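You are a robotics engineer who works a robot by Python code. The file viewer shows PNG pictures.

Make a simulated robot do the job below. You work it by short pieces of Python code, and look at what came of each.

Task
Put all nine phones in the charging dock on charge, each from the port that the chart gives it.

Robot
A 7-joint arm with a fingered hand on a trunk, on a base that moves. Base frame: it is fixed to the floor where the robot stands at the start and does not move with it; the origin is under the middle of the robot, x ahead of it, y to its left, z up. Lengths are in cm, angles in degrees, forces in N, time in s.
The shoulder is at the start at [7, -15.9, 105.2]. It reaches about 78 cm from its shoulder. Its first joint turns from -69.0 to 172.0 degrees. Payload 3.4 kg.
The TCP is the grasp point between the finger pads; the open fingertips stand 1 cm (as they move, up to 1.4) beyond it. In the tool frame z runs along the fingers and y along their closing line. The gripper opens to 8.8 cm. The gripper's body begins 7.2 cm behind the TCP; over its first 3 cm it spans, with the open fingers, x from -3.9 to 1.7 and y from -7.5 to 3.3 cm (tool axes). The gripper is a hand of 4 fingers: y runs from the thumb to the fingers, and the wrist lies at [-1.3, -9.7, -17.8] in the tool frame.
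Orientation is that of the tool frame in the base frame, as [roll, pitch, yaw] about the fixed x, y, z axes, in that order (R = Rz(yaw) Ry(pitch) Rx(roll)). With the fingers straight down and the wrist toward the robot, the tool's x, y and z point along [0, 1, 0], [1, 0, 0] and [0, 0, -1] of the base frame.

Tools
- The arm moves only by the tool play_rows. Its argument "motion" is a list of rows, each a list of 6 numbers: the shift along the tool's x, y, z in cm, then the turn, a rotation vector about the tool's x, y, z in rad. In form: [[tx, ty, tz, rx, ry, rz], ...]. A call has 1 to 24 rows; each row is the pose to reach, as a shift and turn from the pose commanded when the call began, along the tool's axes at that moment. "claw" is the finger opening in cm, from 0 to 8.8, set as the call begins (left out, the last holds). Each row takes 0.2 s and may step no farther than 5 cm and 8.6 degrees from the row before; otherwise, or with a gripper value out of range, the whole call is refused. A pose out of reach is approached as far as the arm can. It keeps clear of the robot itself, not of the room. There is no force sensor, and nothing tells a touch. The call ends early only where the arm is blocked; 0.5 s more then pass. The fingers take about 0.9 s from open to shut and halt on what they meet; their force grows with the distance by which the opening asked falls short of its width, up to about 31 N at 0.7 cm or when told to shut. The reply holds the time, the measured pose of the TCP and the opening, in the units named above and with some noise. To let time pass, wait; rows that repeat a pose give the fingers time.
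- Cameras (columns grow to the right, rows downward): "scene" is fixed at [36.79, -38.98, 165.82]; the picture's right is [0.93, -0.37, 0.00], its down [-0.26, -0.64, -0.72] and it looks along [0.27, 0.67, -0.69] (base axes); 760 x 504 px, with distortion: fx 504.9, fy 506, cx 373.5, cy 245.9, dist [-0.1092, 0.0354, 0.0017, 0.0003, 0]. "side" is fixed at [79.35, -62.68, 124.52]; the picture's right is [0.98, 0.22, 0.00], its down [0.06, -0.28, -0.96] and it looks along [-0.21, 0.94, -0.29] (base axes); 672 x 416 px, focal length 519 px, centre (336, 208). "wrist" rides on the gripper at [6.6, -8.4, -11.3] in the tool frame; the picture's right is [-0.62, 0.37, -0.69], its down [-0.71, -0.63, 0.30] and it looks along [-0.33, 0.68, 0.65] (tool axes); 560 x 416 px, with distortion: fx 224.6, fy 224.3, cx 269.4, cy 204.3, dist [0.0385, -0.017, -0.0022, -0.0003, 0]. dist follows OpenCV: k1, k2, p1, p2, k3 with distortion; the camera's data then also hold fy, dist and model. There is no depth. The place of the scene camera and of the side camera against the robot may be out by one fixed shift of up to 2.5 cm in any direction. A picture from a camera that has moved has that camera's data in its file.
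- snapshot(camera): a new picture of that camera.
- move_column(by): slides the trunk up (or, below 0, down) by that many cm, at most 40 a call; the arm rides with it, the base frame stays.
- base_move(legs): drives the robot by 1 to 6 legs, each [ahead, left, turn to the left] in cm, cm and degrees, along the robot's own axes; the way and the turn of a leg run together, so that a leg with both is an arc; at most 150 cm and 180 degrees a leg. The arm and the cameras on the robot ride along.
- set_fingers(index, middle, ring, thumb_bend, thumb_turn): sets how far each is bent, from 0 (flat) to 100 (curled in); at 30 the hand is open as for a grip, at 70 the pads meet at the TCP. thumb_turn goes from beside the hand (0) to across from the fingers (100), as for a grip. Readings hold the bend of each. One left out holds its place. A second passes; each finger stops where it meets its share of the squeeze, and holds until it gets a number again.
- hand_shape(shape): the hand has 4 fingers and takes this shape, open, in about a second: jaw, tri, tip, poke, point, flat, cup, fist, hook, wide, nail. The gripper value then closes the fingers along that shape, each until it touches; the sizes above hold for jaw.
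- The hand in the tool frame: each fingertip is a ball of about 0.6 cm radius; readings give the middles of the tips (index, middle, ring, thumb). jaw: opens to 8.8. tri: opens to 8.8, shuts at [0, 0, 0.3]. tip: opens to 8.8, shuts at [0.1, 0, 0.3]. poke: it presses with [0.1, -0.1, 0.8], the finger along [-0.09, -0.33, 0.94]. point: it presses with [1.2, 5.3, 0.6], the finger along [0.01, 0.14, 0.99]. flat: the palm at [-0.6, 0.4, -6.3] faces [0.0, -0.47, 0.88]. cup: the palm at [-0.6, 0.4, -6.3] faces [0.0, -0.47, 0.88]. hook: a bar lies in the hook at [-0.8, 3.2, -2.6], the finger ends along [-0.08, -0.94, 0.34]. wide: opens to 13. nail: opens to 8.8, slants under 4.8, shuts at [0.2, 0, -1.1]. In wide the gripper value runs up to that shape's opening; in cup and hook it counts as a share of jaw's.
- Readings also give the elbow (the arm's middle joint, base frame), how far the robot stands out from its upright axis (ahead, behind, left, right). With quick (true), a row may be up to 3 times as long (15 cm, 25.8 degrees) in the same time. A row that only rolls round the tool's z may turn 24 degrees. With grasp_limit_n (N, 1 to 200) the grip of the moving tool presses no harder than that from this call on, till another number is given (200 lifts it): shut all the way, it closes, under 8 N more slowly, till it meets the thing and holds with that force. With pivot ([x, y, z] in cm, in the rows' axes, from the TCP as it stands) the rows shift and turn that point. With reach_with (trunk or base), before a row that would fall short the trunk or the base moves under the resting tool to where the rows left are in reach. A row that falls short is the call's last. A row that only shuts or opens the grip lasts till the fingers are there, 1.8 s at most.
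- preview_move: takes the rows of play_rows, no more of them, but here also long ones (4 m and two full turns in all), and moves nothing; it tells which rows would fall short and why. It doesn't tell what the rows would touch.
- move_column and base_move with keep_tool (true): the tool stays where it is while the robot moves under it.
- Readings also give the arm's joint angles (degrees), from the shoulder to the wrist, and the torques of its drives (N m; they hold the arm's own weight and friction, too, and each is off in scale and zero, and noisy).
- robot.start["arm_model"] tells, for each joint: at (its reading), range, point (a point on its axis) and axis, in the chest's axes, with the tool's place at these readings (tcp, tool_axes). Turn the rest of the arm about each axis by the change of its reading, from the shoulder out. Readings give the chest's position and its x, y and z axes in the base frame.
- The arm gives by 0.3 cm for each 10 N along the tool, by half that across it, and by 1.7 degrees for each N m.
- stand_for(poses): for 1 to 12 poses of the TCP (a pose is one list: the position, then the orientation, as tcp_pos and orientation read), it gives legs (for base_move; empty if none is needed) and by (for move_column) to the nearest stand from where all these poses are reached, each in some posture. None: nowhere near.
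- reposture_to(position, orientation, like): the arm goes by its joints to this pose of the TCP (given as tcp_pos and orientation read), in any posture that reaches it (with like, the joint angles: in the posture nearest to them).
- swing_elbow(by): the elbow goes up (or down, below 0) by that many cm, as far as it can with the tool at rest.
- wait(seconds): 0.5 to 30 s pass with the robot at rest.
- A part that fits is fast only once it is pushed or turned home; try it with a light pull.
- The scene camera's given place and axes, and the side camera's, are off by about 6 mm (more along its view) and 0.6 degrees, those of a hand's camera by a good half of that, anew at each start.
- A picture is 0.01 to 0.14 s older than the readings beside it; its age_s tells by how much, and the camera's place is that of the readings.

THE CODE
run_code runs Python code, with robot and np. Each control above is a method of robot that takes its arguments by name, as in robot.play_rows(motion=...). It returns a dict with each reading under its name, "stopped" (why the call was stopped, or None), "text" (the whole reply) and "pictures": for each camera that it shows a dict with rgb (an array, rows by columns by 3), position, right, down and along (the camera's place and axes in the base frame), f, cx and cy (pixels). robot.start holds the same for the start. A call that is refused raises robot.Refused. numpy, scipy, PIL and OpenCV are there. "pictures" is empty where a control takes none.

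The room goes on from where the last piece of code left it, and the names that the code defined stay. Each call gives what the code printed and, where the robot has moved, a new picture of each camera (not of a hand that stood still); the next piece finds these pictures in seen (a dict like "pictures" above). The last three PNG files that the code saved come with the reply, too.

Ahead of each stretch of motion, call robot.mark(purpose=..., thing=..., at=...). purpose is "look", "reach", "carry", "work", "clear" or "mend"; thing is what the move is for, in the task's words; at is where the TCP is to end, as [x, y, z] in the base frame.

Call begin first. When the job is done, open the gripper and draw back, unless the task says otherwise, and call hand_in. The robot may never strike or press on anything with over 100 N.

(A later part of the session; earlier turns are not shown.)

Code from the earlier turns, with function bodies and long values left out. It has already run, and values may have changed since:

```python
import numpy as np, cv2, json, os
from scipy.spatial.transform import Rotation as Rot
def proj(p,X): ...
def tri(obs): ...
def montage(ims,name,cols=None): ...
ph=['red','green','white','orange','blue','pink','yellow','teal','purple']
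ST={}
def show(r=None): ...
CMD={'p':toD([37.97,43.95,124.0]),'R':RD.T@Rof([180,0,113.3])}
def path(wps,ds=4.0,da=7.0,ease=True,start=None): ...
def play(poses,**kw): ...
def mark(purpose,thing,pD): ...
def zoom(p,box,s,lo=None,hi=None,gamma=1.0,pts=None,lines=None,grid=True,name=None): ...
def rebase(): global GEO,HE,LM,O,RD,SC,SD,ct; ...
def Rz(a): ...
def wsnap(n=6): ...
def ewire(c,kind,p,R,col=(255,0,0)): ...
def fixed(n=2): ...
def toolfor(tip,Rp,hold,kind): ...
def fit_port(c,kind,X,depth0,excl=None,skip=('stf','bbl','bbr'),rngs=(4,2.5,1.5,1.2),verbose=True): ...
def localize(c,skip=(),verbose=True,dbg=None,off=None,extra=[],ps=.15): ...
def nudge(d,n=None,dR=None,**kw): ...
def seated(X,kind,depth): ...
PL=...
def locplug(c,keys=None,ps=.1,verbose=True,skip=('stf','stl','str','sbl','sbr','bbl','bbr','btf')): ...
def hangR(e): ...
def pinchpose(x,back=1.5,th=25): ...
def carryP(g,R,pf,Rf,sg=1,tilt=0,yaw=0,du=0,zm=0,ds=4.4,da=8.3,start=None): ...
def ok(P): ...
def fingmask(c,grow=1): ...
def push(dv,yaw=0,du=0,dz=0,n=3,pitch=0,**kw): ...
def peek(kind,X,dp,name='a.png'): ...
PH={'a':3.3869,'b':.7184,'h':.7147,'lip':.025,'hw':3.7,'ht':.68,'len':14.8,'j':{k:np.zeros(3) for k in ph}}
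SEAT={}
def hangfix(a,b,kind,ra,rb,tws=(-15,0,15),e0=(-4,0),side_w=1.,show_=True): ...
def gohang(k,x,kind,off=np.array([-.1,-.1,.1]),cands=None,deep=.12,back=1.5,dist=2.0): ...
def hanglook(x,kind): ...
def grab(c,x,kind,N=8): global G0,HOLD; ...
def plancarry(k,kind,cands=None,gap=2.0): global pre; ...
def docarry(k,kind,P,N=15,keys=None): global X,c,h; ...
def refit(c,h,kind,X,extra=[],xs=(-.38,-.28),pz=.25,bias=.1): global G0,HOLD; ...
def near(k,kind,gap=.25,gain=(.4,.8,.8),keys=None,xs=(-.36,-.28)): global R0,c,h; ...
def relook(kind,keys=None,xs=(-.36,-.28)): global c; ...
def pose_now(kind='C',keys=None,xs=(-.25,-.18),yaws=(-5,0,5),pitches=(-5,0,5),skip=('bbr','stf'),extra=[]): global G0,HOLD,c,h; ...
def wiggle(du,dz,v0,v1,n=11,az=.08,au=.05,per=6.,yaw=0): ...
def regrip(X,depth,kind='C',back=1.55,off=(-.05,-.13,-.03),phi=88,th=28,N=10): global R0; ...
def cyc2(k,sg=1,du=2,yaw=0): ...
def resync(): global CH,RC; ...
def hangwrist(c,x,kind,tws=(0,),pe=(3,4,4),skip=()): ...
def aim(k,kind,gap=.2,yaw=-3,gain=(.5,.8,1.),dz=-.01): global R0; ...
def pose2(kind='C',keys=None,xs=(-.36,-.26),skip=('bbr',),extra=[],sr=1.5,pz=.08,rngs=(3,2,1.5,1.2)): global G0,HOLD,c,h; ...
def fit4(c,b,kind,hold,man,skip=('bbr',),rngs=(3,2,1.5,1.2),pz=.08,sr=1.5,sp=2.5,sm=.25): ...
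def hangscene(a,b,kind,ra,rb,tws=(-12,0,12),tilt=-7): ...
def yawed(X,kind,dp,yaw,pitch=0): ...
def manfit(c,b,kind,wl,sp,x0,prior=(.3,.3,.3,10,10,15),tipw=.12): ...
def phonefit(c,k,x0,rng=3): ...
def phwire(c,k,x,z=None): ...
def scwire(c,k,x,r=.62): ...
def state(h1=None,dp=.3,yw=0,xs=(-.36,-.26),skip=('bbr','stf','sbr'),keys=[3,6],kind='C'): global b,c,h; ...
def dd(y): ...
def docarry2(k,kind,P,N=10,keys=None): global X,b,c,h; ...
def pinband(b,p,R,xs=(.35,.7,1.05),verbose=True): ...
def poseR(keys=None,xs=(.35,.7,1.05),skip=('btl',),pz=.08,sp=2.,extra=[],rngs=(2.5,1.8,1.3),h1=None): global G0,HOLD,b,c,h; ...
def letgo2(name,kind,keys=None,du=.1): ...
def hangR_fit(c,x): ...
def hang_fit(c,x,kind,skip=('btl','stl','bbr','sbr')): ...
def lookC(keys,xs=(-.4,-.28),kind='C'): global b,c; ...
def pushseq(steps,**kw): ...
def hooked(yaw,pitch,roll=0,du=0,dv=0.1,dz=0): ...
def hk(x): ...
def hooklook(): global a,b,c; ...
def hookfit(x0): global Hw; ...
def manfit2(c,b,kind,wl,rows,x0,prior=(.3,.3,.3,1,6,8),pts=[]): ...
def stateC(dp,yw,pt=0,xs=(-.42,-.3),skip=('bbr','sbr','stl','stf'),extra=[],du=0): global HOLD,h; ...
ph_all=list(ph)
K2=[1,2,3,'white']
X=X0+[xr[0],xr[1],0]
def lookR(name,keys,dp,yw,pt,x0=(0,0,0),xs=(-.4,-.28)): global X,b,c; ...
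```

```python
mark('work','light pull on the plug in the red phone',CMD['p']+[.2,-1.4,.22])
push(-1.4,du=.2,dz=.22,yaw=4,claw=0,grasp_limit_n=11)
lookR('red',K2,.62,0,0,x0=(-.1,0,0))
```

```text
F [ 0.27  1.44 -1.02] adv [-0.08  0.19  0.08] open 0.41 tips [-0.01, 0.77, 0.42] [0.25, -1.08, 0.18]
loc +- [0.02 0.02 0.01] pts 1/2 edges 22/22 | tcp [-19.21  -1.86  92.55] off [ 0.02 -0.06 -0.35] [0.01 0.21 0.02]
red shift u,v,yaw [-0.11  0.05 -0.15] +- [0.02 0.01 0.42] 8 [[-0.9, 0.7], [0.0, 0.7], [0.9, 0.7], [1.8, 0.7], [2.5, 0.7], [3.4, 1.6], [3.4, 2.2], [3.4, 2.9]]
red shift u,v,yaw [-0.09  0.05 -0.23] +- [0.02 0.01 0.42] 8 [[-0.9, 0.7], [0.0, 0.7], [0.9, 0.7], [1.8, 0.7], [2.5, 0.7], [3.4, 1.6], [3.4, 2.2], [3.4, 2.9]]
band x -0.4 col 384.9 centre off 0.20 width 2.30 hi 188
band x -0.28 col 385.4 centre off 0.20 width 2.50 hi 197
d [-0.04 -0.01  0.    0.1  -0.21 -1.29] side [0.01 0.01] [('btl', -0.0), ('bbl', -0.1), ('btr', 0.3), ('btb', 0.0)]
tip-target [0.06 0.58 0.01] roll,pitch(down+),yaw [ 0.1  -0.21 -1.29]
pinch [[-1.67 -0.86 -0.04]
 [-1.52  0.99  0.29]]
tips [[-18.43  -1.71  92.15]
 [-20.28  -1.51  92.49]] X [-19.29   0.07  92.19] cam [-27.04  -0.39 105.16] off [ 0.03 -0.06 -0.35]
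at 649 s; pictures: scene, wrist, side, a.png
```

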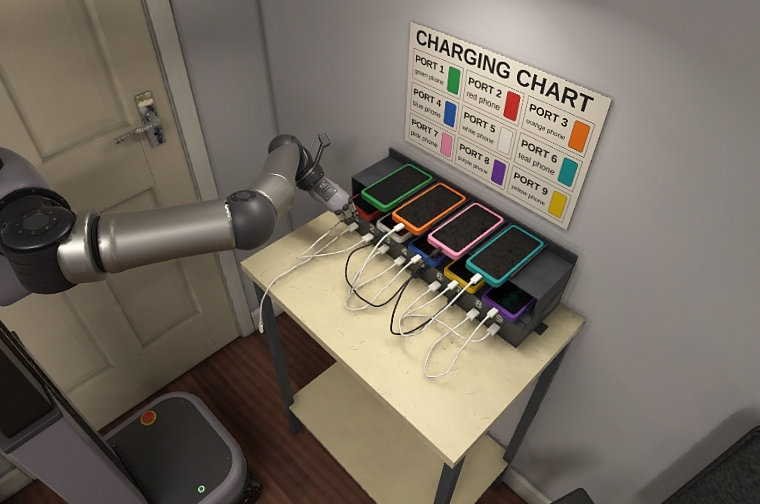

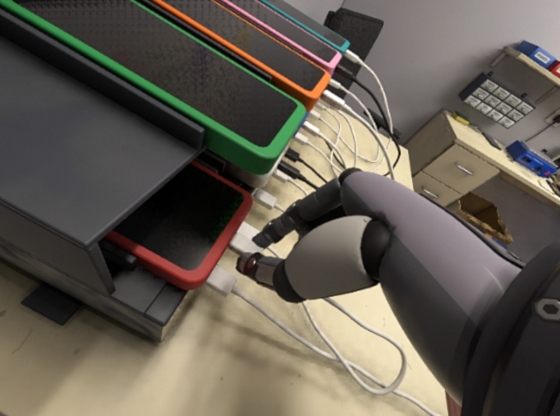

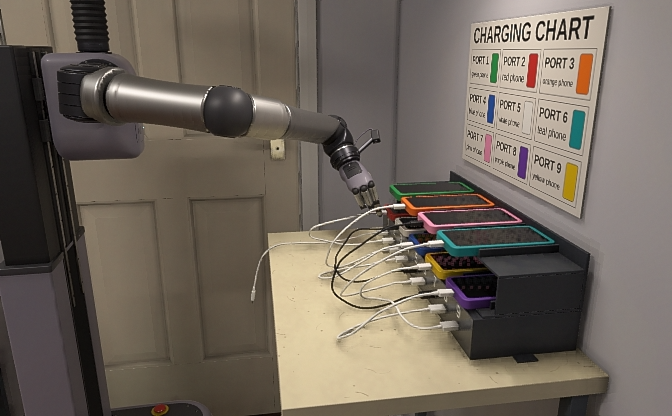

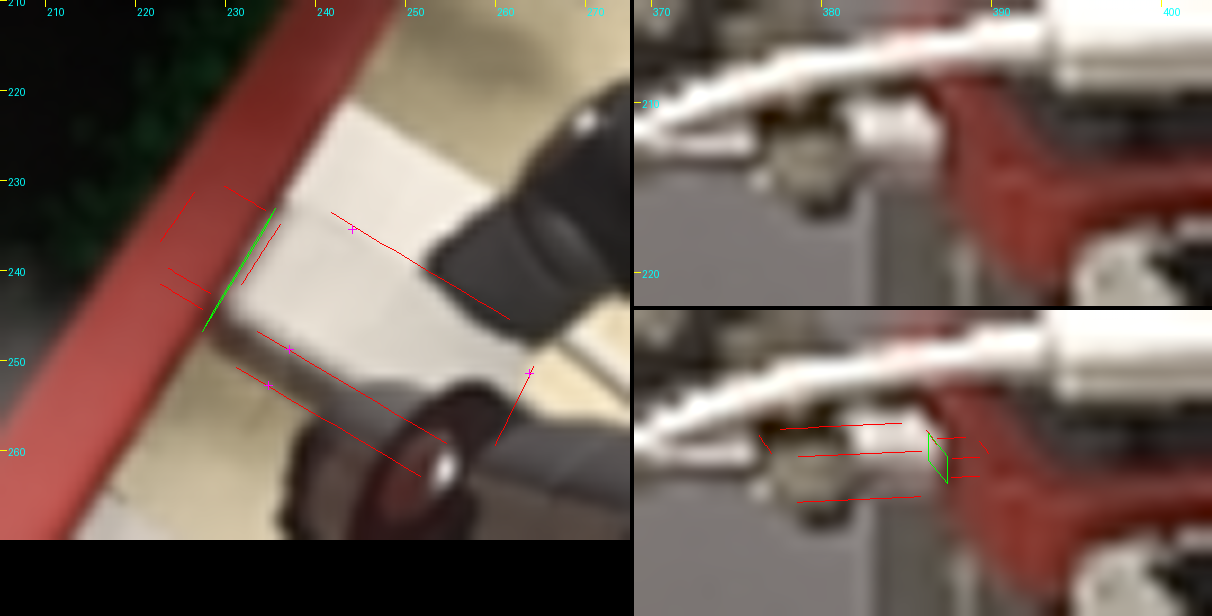

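```python
push(-.3,n=1)
c_=peek('C',X,.66,name='c.png')
LM['red']=np.array([-19.29,.04,92.19])
c=letgo2('red','C',keys=[1,2,3,'white'],du=0.)
```

```text
F [ 0.51 -0.4  -2.54] adv [-0.19  0.04 -0.1 ] open 0.41 tips [0.16, 0.8, 0.43] [0.34, -1.07, 0.3]
t 651.9 tcpD [-19.21  -6.07  95.24] ori [-179.6, -24.8, 19.4] open 2.0 stopped None 
 q [85.3, 39.3, 83.3, 93.2, 47.8, 102.1, -23.9] tau [13.7, 0.53, 5.46, -0.28, -0.46, 0.31, -0.21] 
 tips [[0.0, 1.59, 0.35], [-0.65, -0.41, -3.98], [-2.13, -0.64, -4.7], [0.06, -1.71, 0.29]] bend [61.0, 94.0, 95.0, 61.0, 100.0] elbow [ -6.92 -32.87 116.06] chest [-0.82, 33.75, 118.23]
loc +- [0.02 0.03 0.01] pts 3/4 edges 38/38 | tcp [-19.24  -6.1   95.14] off [-0.   -0.2  -0.35] [-0.17  0.19 -0.17]
with plugs 27 shift [-0.    0.01  0.  ] +- [0.02 0.02 0.01] off [-0.01 -0.2  -0.35]
depth,du,dz,roll,pitch,yaw [ 0.59 -0.02 -0.01  1.32 -1.38 -0.72] +- [0.49 0.04 0.03 2.5  5.27 2.79] rms 0.39 3
at 652 s; pictures: scene, wrist, side, c.png, b.png, a.png
```

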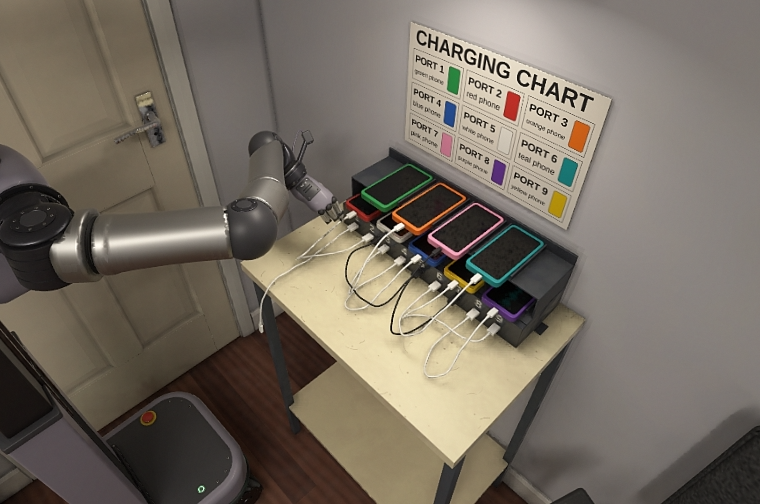

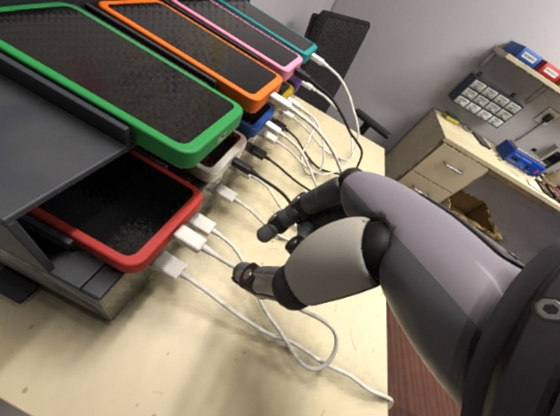

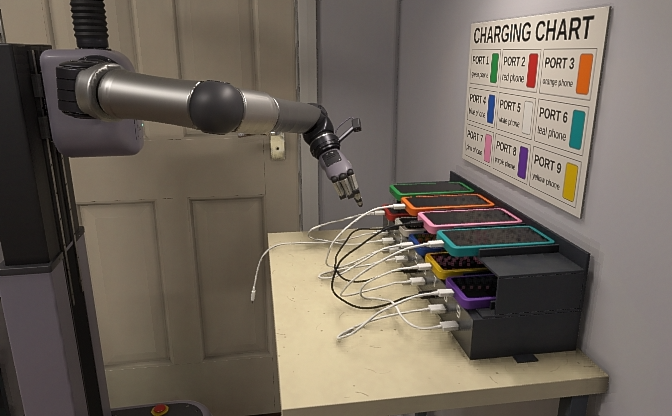

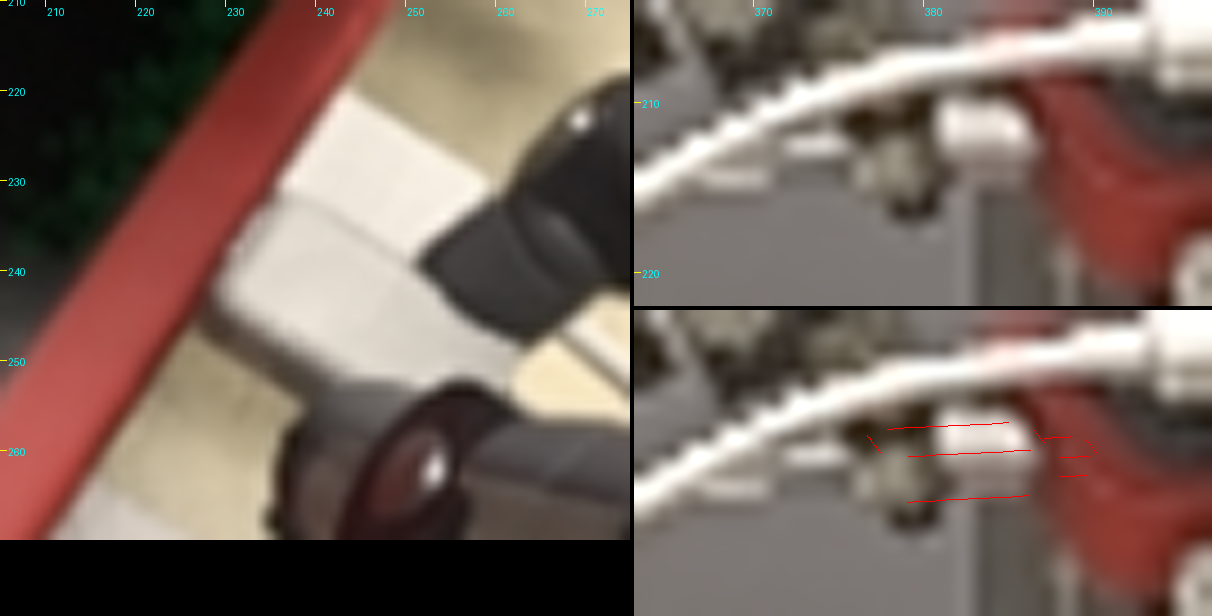

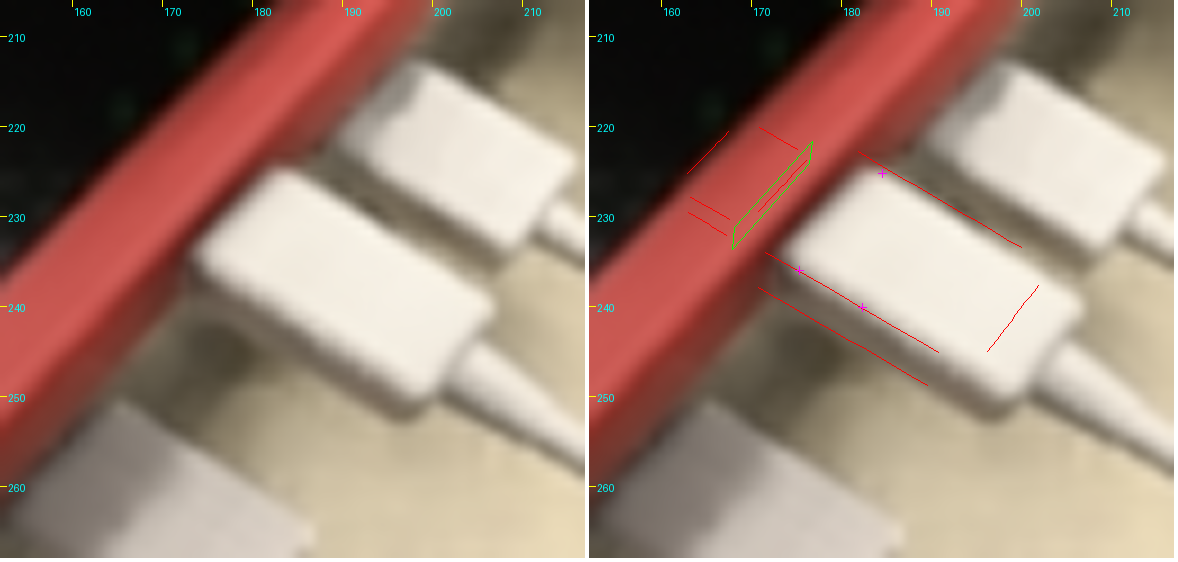

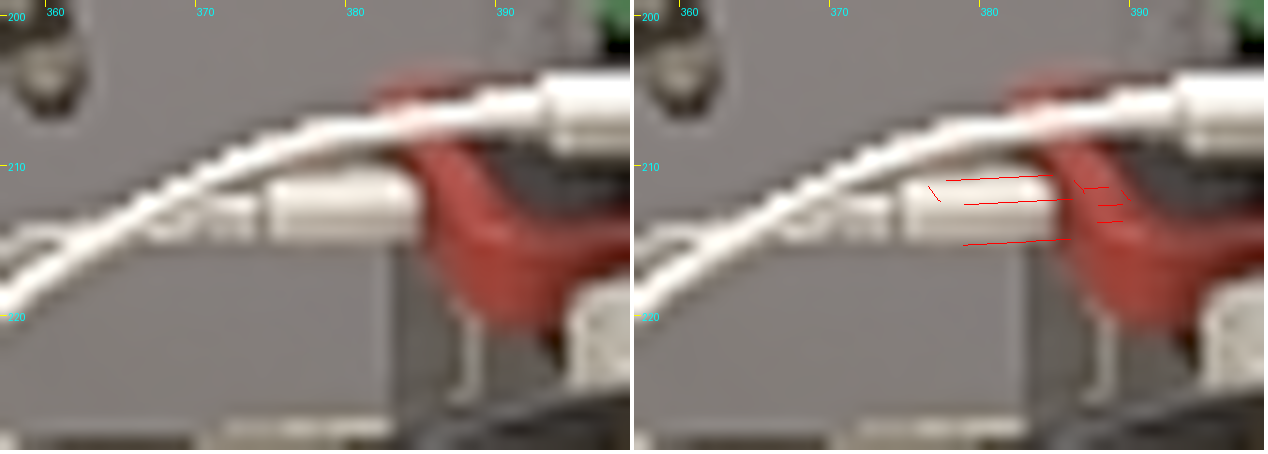

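```python
ph[:]=[k for k in ph_all if k!='red']
c=localize(wsnap(14),off=c['off']);c=locplug(c,keys=[1,2,3,'white','orange']);ph[:]=ph_all
xr=phonefit(c,'red',[0,-.4,0]);xr=phonefit(c,'red',xr,rng=2);Xr_=LM['red']+[xr[0],xr[1],0]
x_,p_=fit_port(c,'C',Xr_,.62,fingmask(c),skip=('stf','stl','str','sbl','sbr','bbr','sl','sr','sf'),rngs=(2.5,1.8,1.3))
uv=proj(c,Xr_)[0];zoom(c,(uv[0]-20,uv[1]-22,uv[0]+45,uv[1]+40),9,gamma=.9,lines=ewire(c,'C',*p_)+phwire(c,'red',xr,z=(PH['ht'],)),pts=[m[2] for m in c['M']],name='b.png')
a,b=fixed(20)
x=hangfix(a,b,'C',(261.3,324),(253,292.5),e0=(-6,0));print(x)
```

```text
loc +- [0.02 0.03 0.01] pts 3/4 edges 32/32 | tcp [-19.24  -6.1   95.14] off [ 0.   -0.2  -0.35] [-0.17  0.21 -0.17]
with plugs 33 shift [0.   0.01 0.  ] +- [0.02 0.02 0.01] off [-0.   -0.19 -0.36]
red shift u,v,yaw [-0.05 -0.4  -1.12] +- [0.03 0.01 0.42] 11 [[-0.9, 0.7], [0.0, 0.7], [0.9, 0.7], [1.8, 0.7], [2.5, 0.7], [-3.4, 2.9], [-3.4, 3.8], [3.4, 1.6], [3.4, 2.2], [3.4, 2.9], [3.4, 3.8]]
red shift u,v,yaw [-0.05 -0.4  -0.97] +- [0.03 0.01 0.48] 10 [[-0.9, 0.7], [0.0, 0.7], [0.9, 0.7], [1.8, 0.7], [2.5, 0.7], [-3.4, 2.9], [3.4, 1.6], [3.4, 2.2], [3.4, 2.9], [3.4, 3.8]]
depth,du,dz,roll,pitch,yaw [ 0.63  0.01 -0.01  4.81 -3.72 -1.72] +- [0.03 0.02 0.03 1.66 3.42 1.74] rms 0.27 13
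rear [-20.26 -28.49  75.68] [array([-0.6,  1.1]), array([ 1.1, -0.7])]
hang [-20.25 -28.82  73.57  -5.11   0.49 -11.03] +- [0.11 0.09 0.08 3.53 2.99 5.63] score 2.0 of [3, 4]
hang [-20.18 -28.92  73.58  -6.69   0.76  -0.02] +- [0.13 0.1  0.08 4.12 3.07 6.03] score 2.0 of [3, 3]
hang [-20.19 -28.67  73.53  -3.08   0.86  39.34] +- [0.11 0.09 0.08 4.43 3.02 5.39] score 2.8 of [3, 4]
[-20.19 -28.67  73.53  -3.08   0.86  39.34]
at 652 s; pictures: b.png, a.png
```

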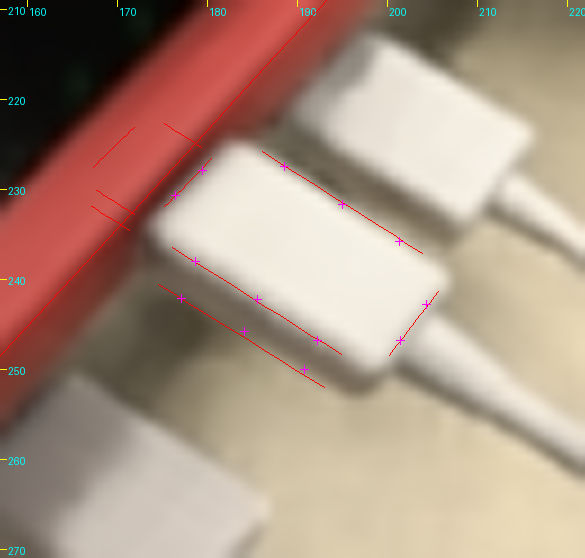

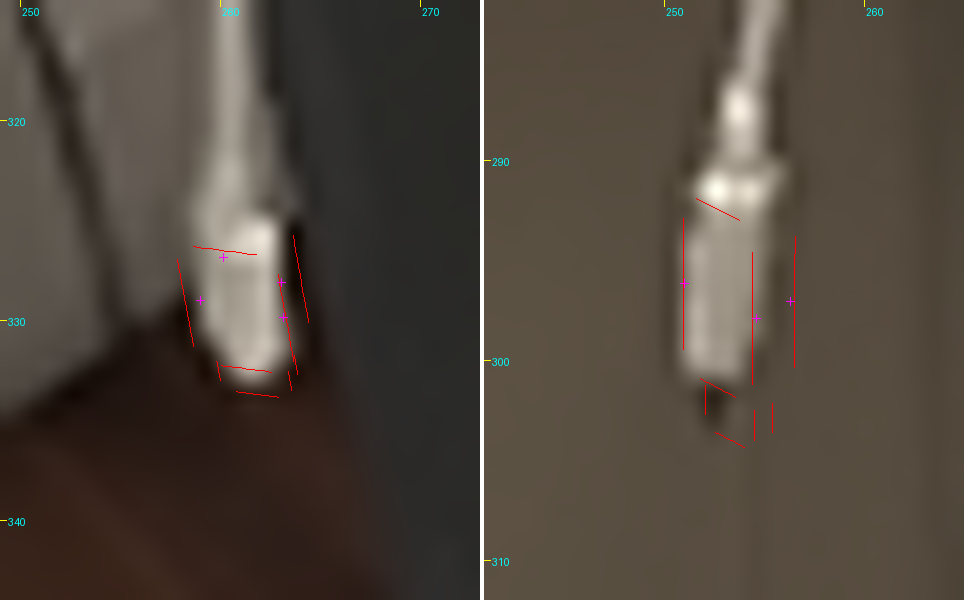

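```python
LM['red']=Xr_.copy();SEAT['red']=('C',)+seated(Xr_,'C',.64);PL['red']=SEAT['red']
Xr,res=tri([(a,(261.1,323.0)),(b,(253.7,291.2))]);print(Xr,res)
T1=[];T2=[]
for tw in(None,-12,-24):
    e=np.array([-6.5,0,tw or 0]);p0=Xr+hangR(e)[:,0]*2.13
    L=lambda q:[] if tw is None else ewire(q,'C',p0,hangR(e))
    T1.append(zoom(b,(245,285,261,306),22,lo=85,hi=190,lines=L(b)));T2.append(zoom(a,(253,316,269,337),22,lo=20,hi=230,lines=L(a)))
montage(T1+T2,'a.png',3);print(p0)
```

```text
[-20.4  -28.38  75.87] [array([-0.5,  0.9]), array([ 0.9, -0.6])]
[-20.45 -28.61  73.76]
at 652 s; pictures: a.png
```

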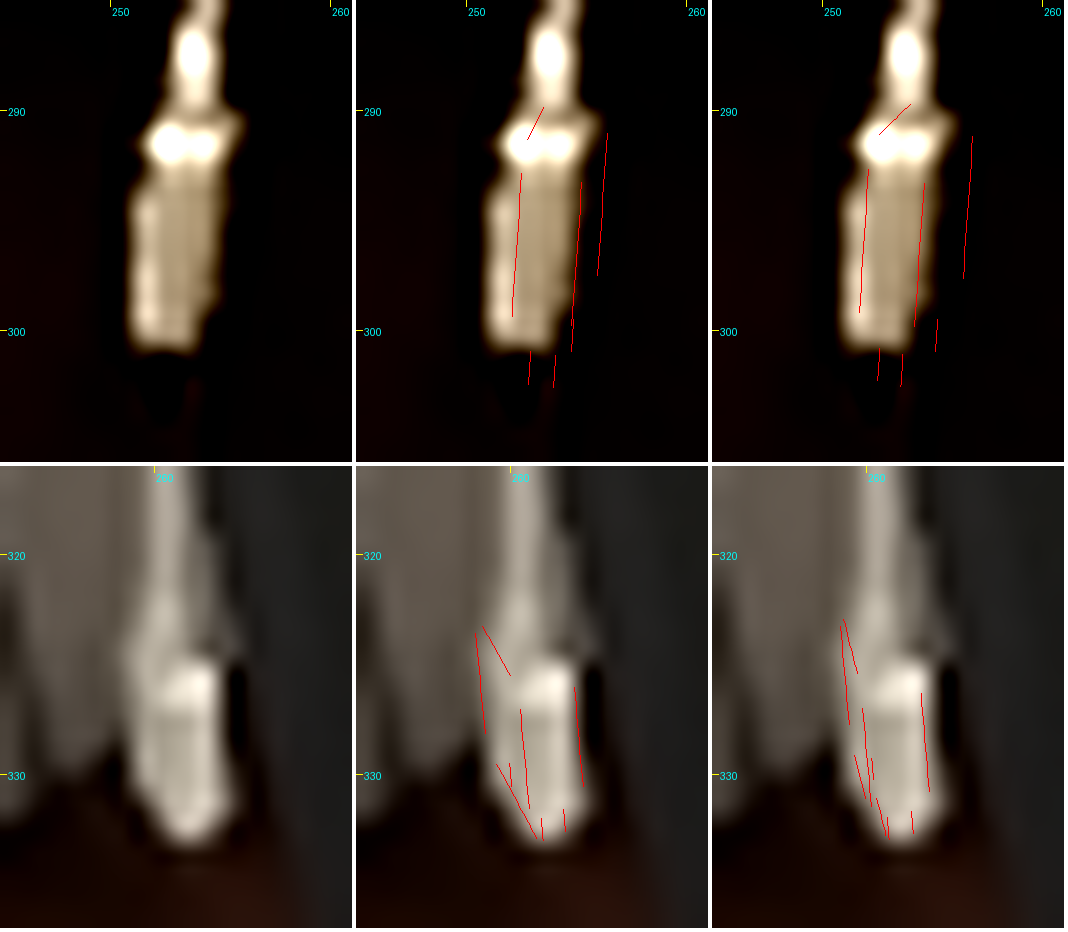

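```python
print('loop 2 tip',tri([(a,(300.5,256)),(b,(307.5,232))]))
x=np.array([-20.2,-28.8,73.68,-6.5,0,-15.])
c=gohang(1,x,'C',off=np.array([0,.1,-.2]),deep=0,dist=2.2,back=1.6,cands=[(1,0,0,1),(1,0,12,1),(1,5,18,1),(1,5,18,3),(1,0,20,0),(1,10,20,2),(1,0,-15,0)])
```

```text
loop 2 tip (array([-19.48, -16.44,  89.06]), [array([-1.1,  1.7]), array([ 1.7, -1.2])])
(1, 0, 0, 1) 23 row 13, 14, 15, 16, 17, 18 (row 13: joint 4 at its end (1 is at the shoulder)
(1, 0, 12, 1) 23 OK
t 657.9 tcpD [-20.82 -30.68  75.8 ] ori [-178.1, 58.6, -171.7] open 2.15 stopped None 
 q [132.9, 142.6, -7.6, 120.3, -19.5, 2.0, 149.4] tau [-0.4, -3.42, 1.68, 3.34, 0.05, -0.54, -0.12] 
 tips [[0.01, 1.76, 0.25], [-0.69, -0.27, -4.06], [-2.13, -0.64, -4.7], [-0.03, -1.79, 0.24]] bend [60.0, 93.0, 95.0, 61.0, 100.0] elbow [ -4.46 -70.36 100.44] chest [-0.96, 33.7, 117.74]
tips [[-22.47 -30.01  75.53]
 [-19.03 -30.91  75.63]] cmd off [ 0.08  0.35 -0.24]
at 658 s; pictures: scene, wrist, side, a.png
```

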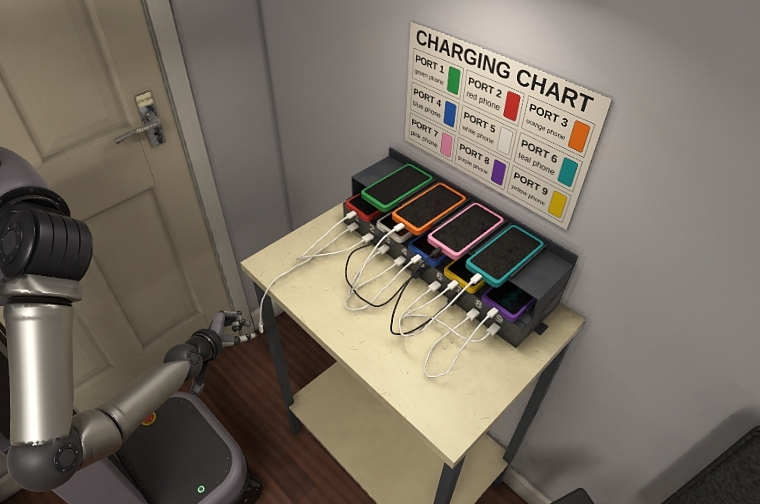

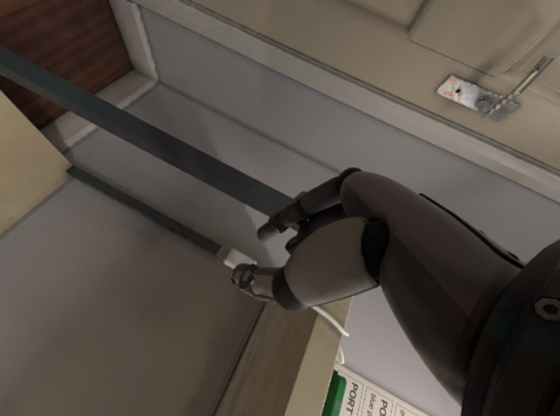

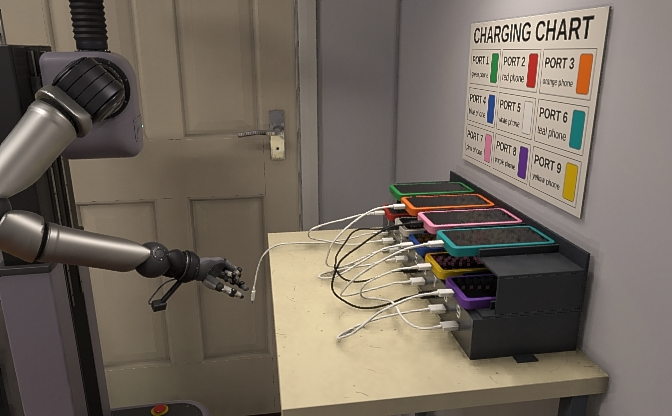

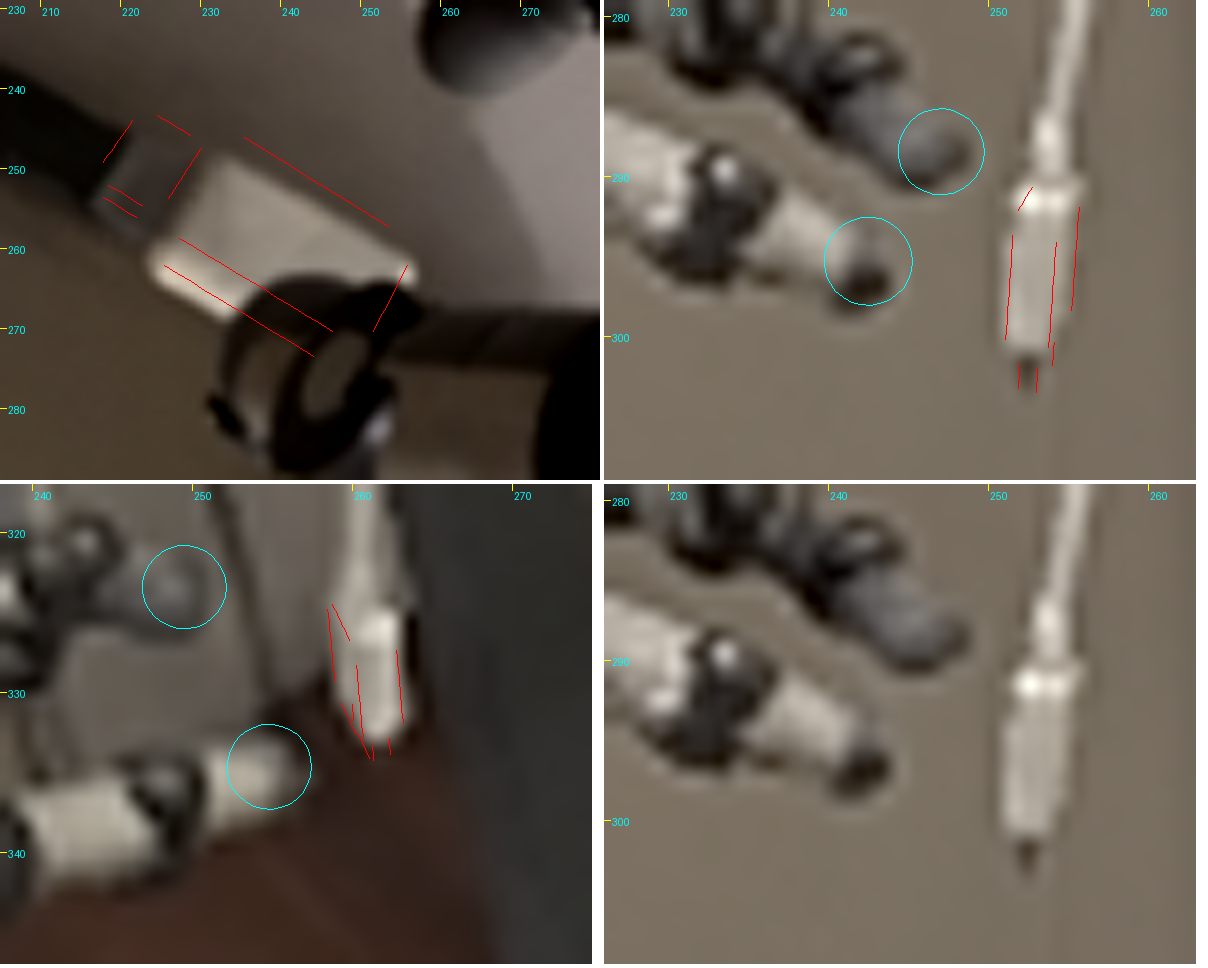

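```python
y=x.copy();y[0]+=.25;y[1]-=.03
x2=hang_fit(c,y,'C',skip=('stl','bbr','sbr','btl'))
x=x2.copy();x[4]*=.5
g,R=pinchpose(x,1.6);Rpl=hangR(x[3:]);offm=c['tcp'][0]-CMD['p']
tipm=np.array(ST['fingertips'])[[0,3]].mean(0);tg=x[:3]-Rpl[:,0]*1.6-Rpl[:,2]*.18
g=tg-R@tipm-offm;print(g,CMD['p'],np.degrees(Rot.from_matrix(R@CMD['R'].T).as_rotvec()))
Pin=path([(g,R)],ds=.8,da=5);print(len(Pin),ok(Pin))
```

```text
[-20.02 -28.83  73.86  -6.71   0.02 -15.06] [('bbl', -0.5), ('sbl', -0.0), ('btr', -0.0), ('btr', 0.0), ('btr', 0.9), ('btf', 0.2), ('btf', 0.1), ('stf', -1.1)]
tips in plug [[-1.48 -2.03  1.96]
 [-1.53  1.52  1.95]]
[-20.1  -29.02  75.79] [-20.9  -31.01  75.94] [-0.21  0.03 -0.06]
3 OK
at 658 s; pictures: scene, wrist, side, b.png
```

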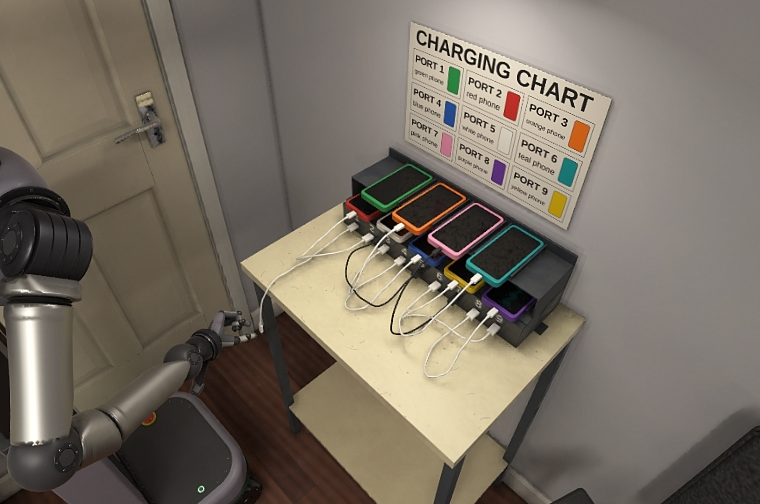

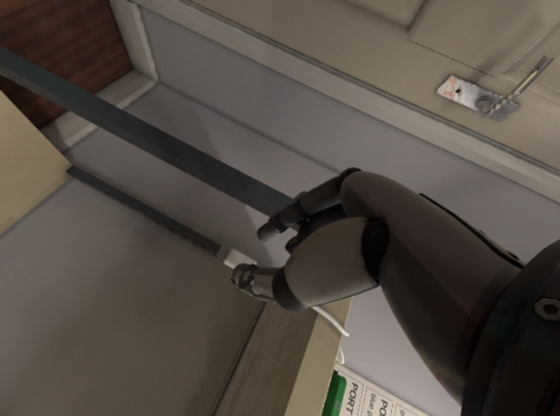

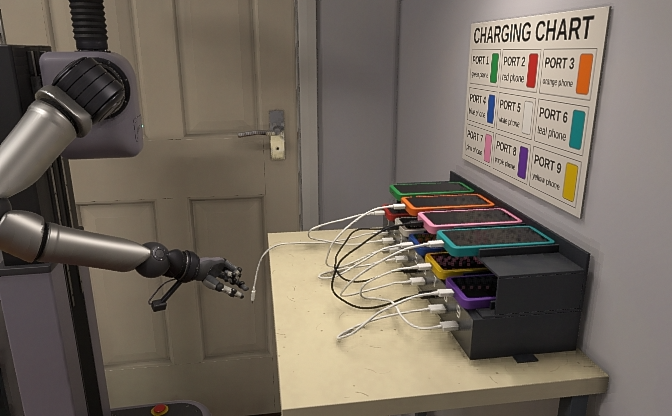

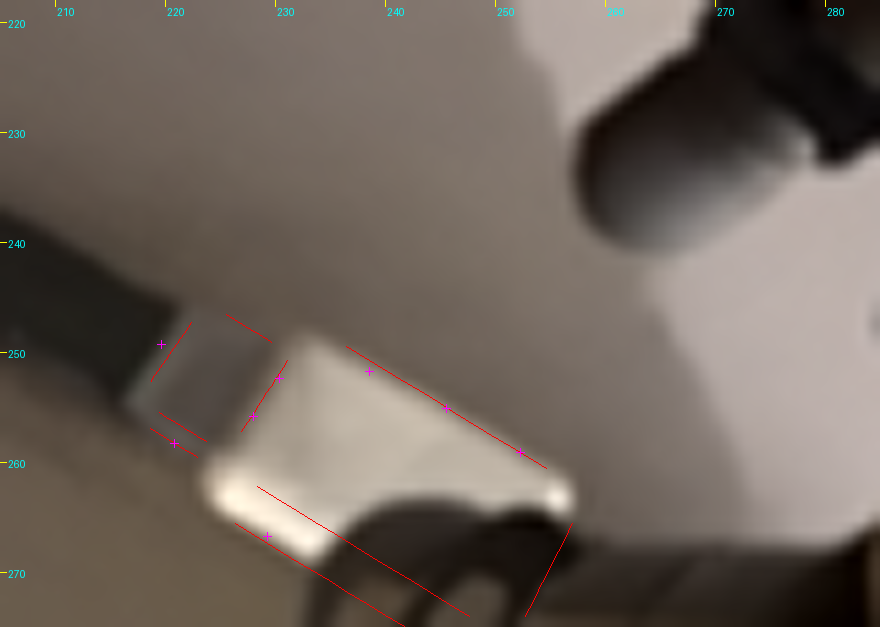

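```python
gt=g+offm;Hn=(R.T@(x[:3]-gt),R.T@Rpl)
pre=toolfor(LM['green']+[0,-2.2,.05],Rz(90),Hn,'C');print(pre[0])
for cd in [(1,0,0,1),(1,0,12,1),(1,5,18,1),(1,0,20,0),(1,10,20,2),(1,0,-15,0)]:
    Pc=carryP(g,R,pre[0],pre[1],*cd,start=(g,R));print(cd,len(Pc),ok([Pin[-1]]+Pc+[(pre[0]+[0,3.6,0],Rz(-6)@pre[1])]))
```

```text
[-14.39  -4.54  97.89]
(1, 0, 0, 1) 24 OK
(1, 0, 12, 1) 25 OK
(1, 5, 18, 1) 25 OK
(1, 0, 20, 0) 25 OK
(1, 10, 20, 2) 25 OK
(1, 0, -15, 0) 24 row 7, 8, 9 (row 7: joint 4 at its end (1 is at the shoulder); short by 0.8 c
at 658 s; pictures: scene, wrist, side
```

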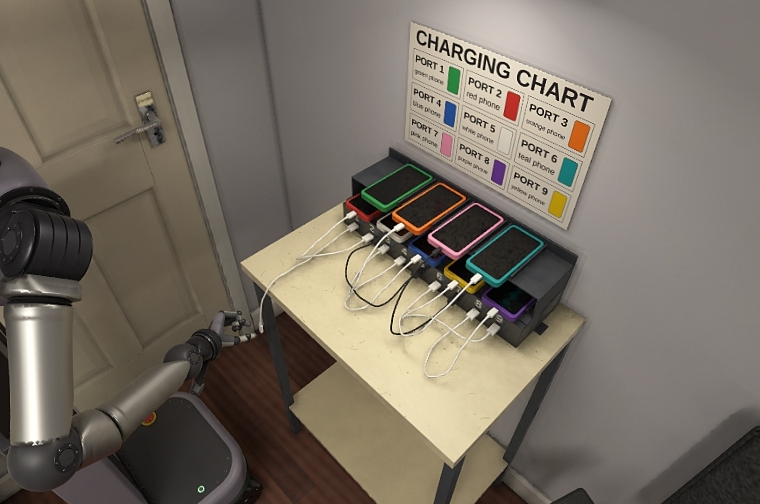

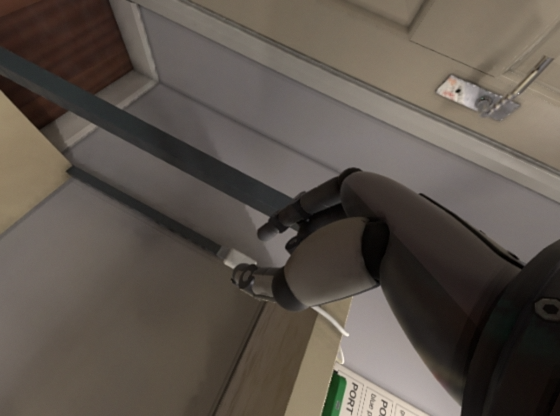

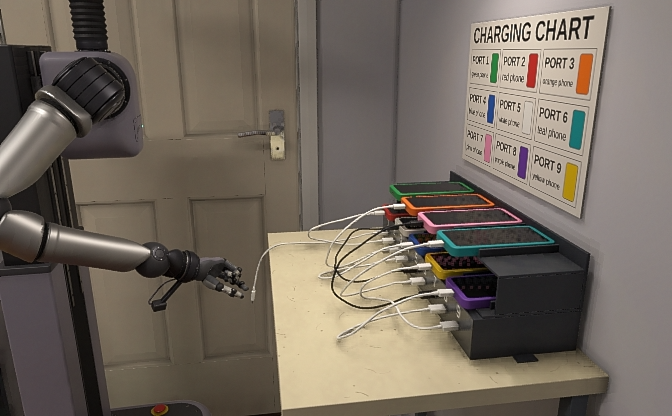

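```python
Pin=path([(g+[0,.08,0],R)],ds=.8,da=5)
mark('reach','USB-C plug of the port 1 cable',g)
play(Pin);show();c=hanglook(x,'C');print('tips in plug',(c['tp']-x[:3])@hangR(x[3:]))
x2=hang_fit(c,x,'C')
```

```text
t 659.0 tcpD [-20.06 -28.51  75.74] ori [-178.2, 58.7, -171.7] open 2.15 stopped None 
 q [137.5, 139.7, -9.0, 118.2, -17.0, 3.0, 150.5] tau [0.4, -3.93, 1.74, 3.27, 0.04, -0.44, -0.12] 
 tips [[0.01, 1.76, 0.25], [-0.69, -0.27, -4.06], [-2.13, -0.64, -4.7], [-0.03, -1.79, 0.24]] bend [60.0, 93.0, 95.0, 61.0, 100.0] elbow [ -3.87 -68.44  99.94] chest [-0.94, 33.69, 117.74]
tips [[-21.68 -27.8   75.51]
 [-18.25 -28.71  75.61]] cmd off [ 0.06  0.48 -0.12]
tips in plug [[-1.73 -1.85 -0.36]
 [-1.77  1.7  -0.37]]
[-19.95 -28.83  73.85  -6.64  -2.46 -14.92] [('bbl', 0.1), ('bbl', 0.0), ('bbl', -0.0), ('sbl', 0.1), ('btr', -0.3), ('btr', 0.2), ('str', 0.0), ('btf', -0.1), ('btf', 1.3), ('btb', 0.0), ('btb', -0.2)]
tips in plug [[-1.82 -1.84 -0.35]
 [-1.71  1.71 -0.37]]
at 659 s; pictures: scene, wrist, side, a.png, b.png
```

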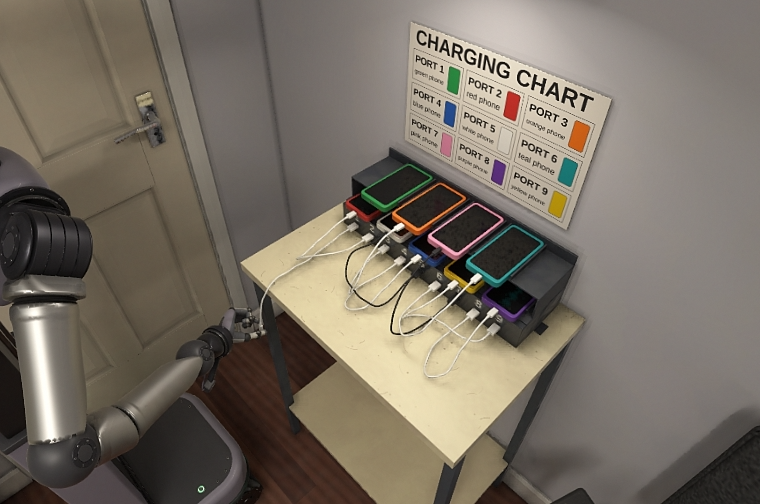

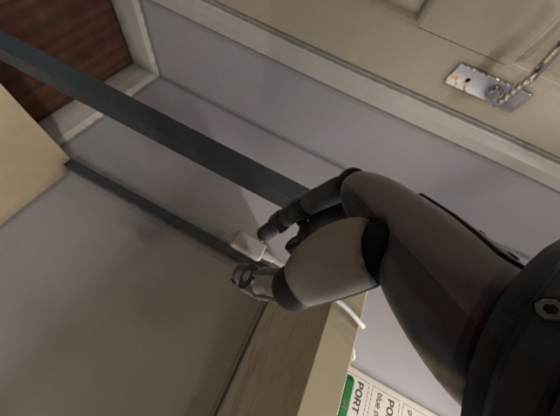

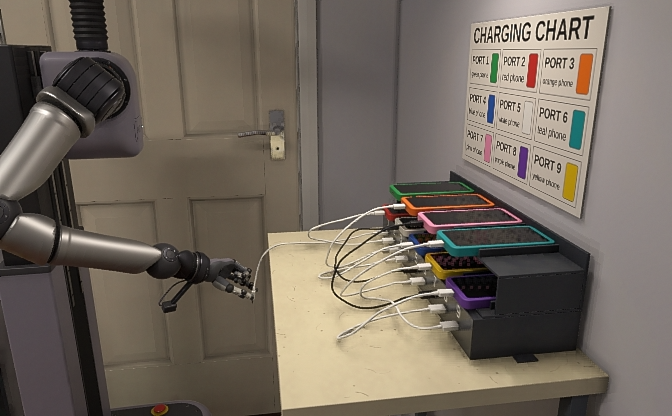

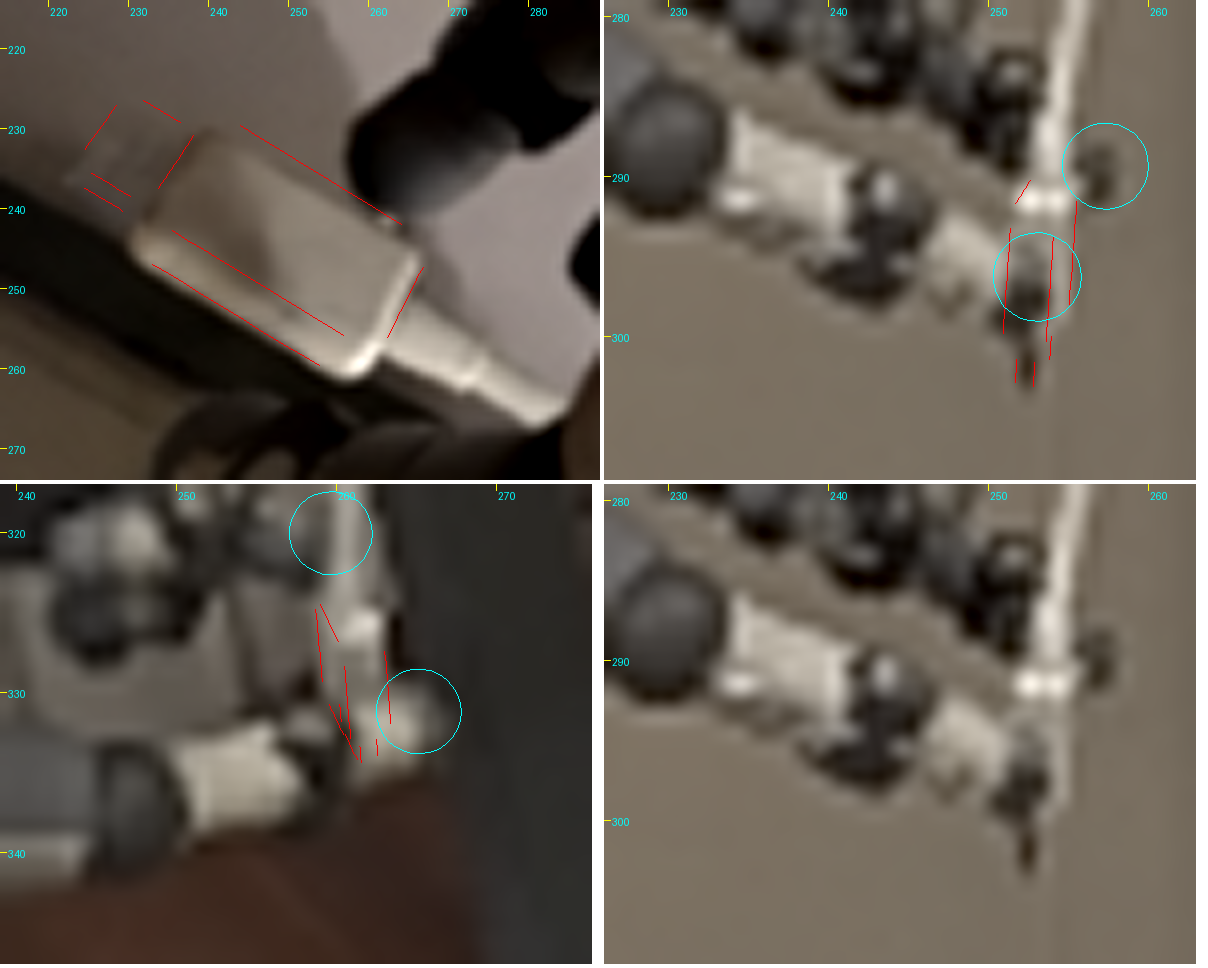

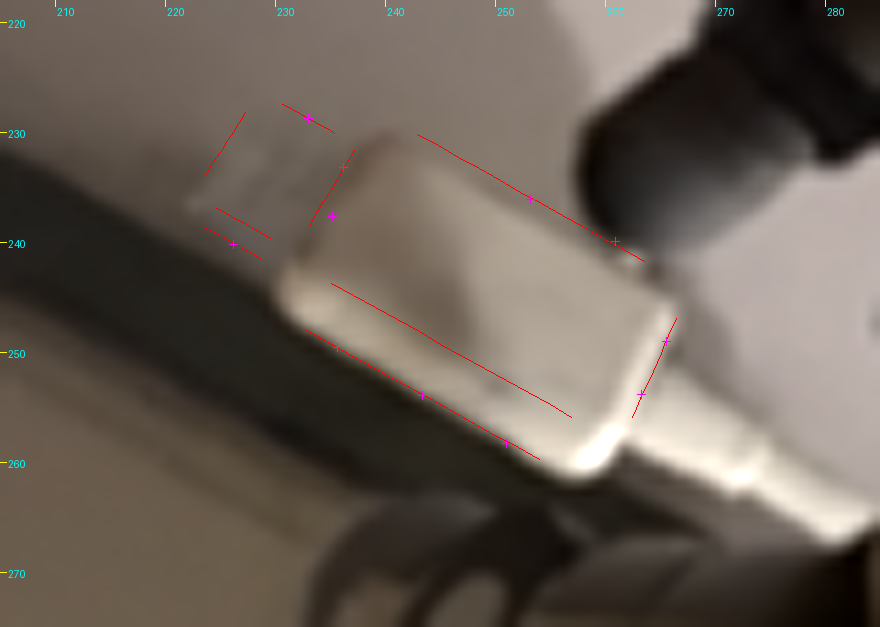

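```python
nudge([0,-.09,-.17],n=1)
c=hanglook(x2,'C');x2=hang_fit(c,x2,'C')
```

```text
tips [[-21.73 -28.02  75.34]
 [-18.3  -28.92  75.45]] cmd off [ 0.01  0.36 -0.11]
[-19.96 -28.81  73.85  -6.95  -6.31 -15.09] [('bbl', -0.6), ('bbl', -1.2), ('sbl', 0.1), ('btr', 0.5), ('btr', 0.5), ('btr', -0.1), ('btf', 0.5), ('btf', 0.1), ('btb', 0.1), ('btb', -0.7), ('stf', -0.4)]
tips in plug [[-1.74 -1.72 -0.13]
 [-1.41  1.82 -0.17]]
at 660 s; pictures: scene, wrist, side, a.png, b.png
```

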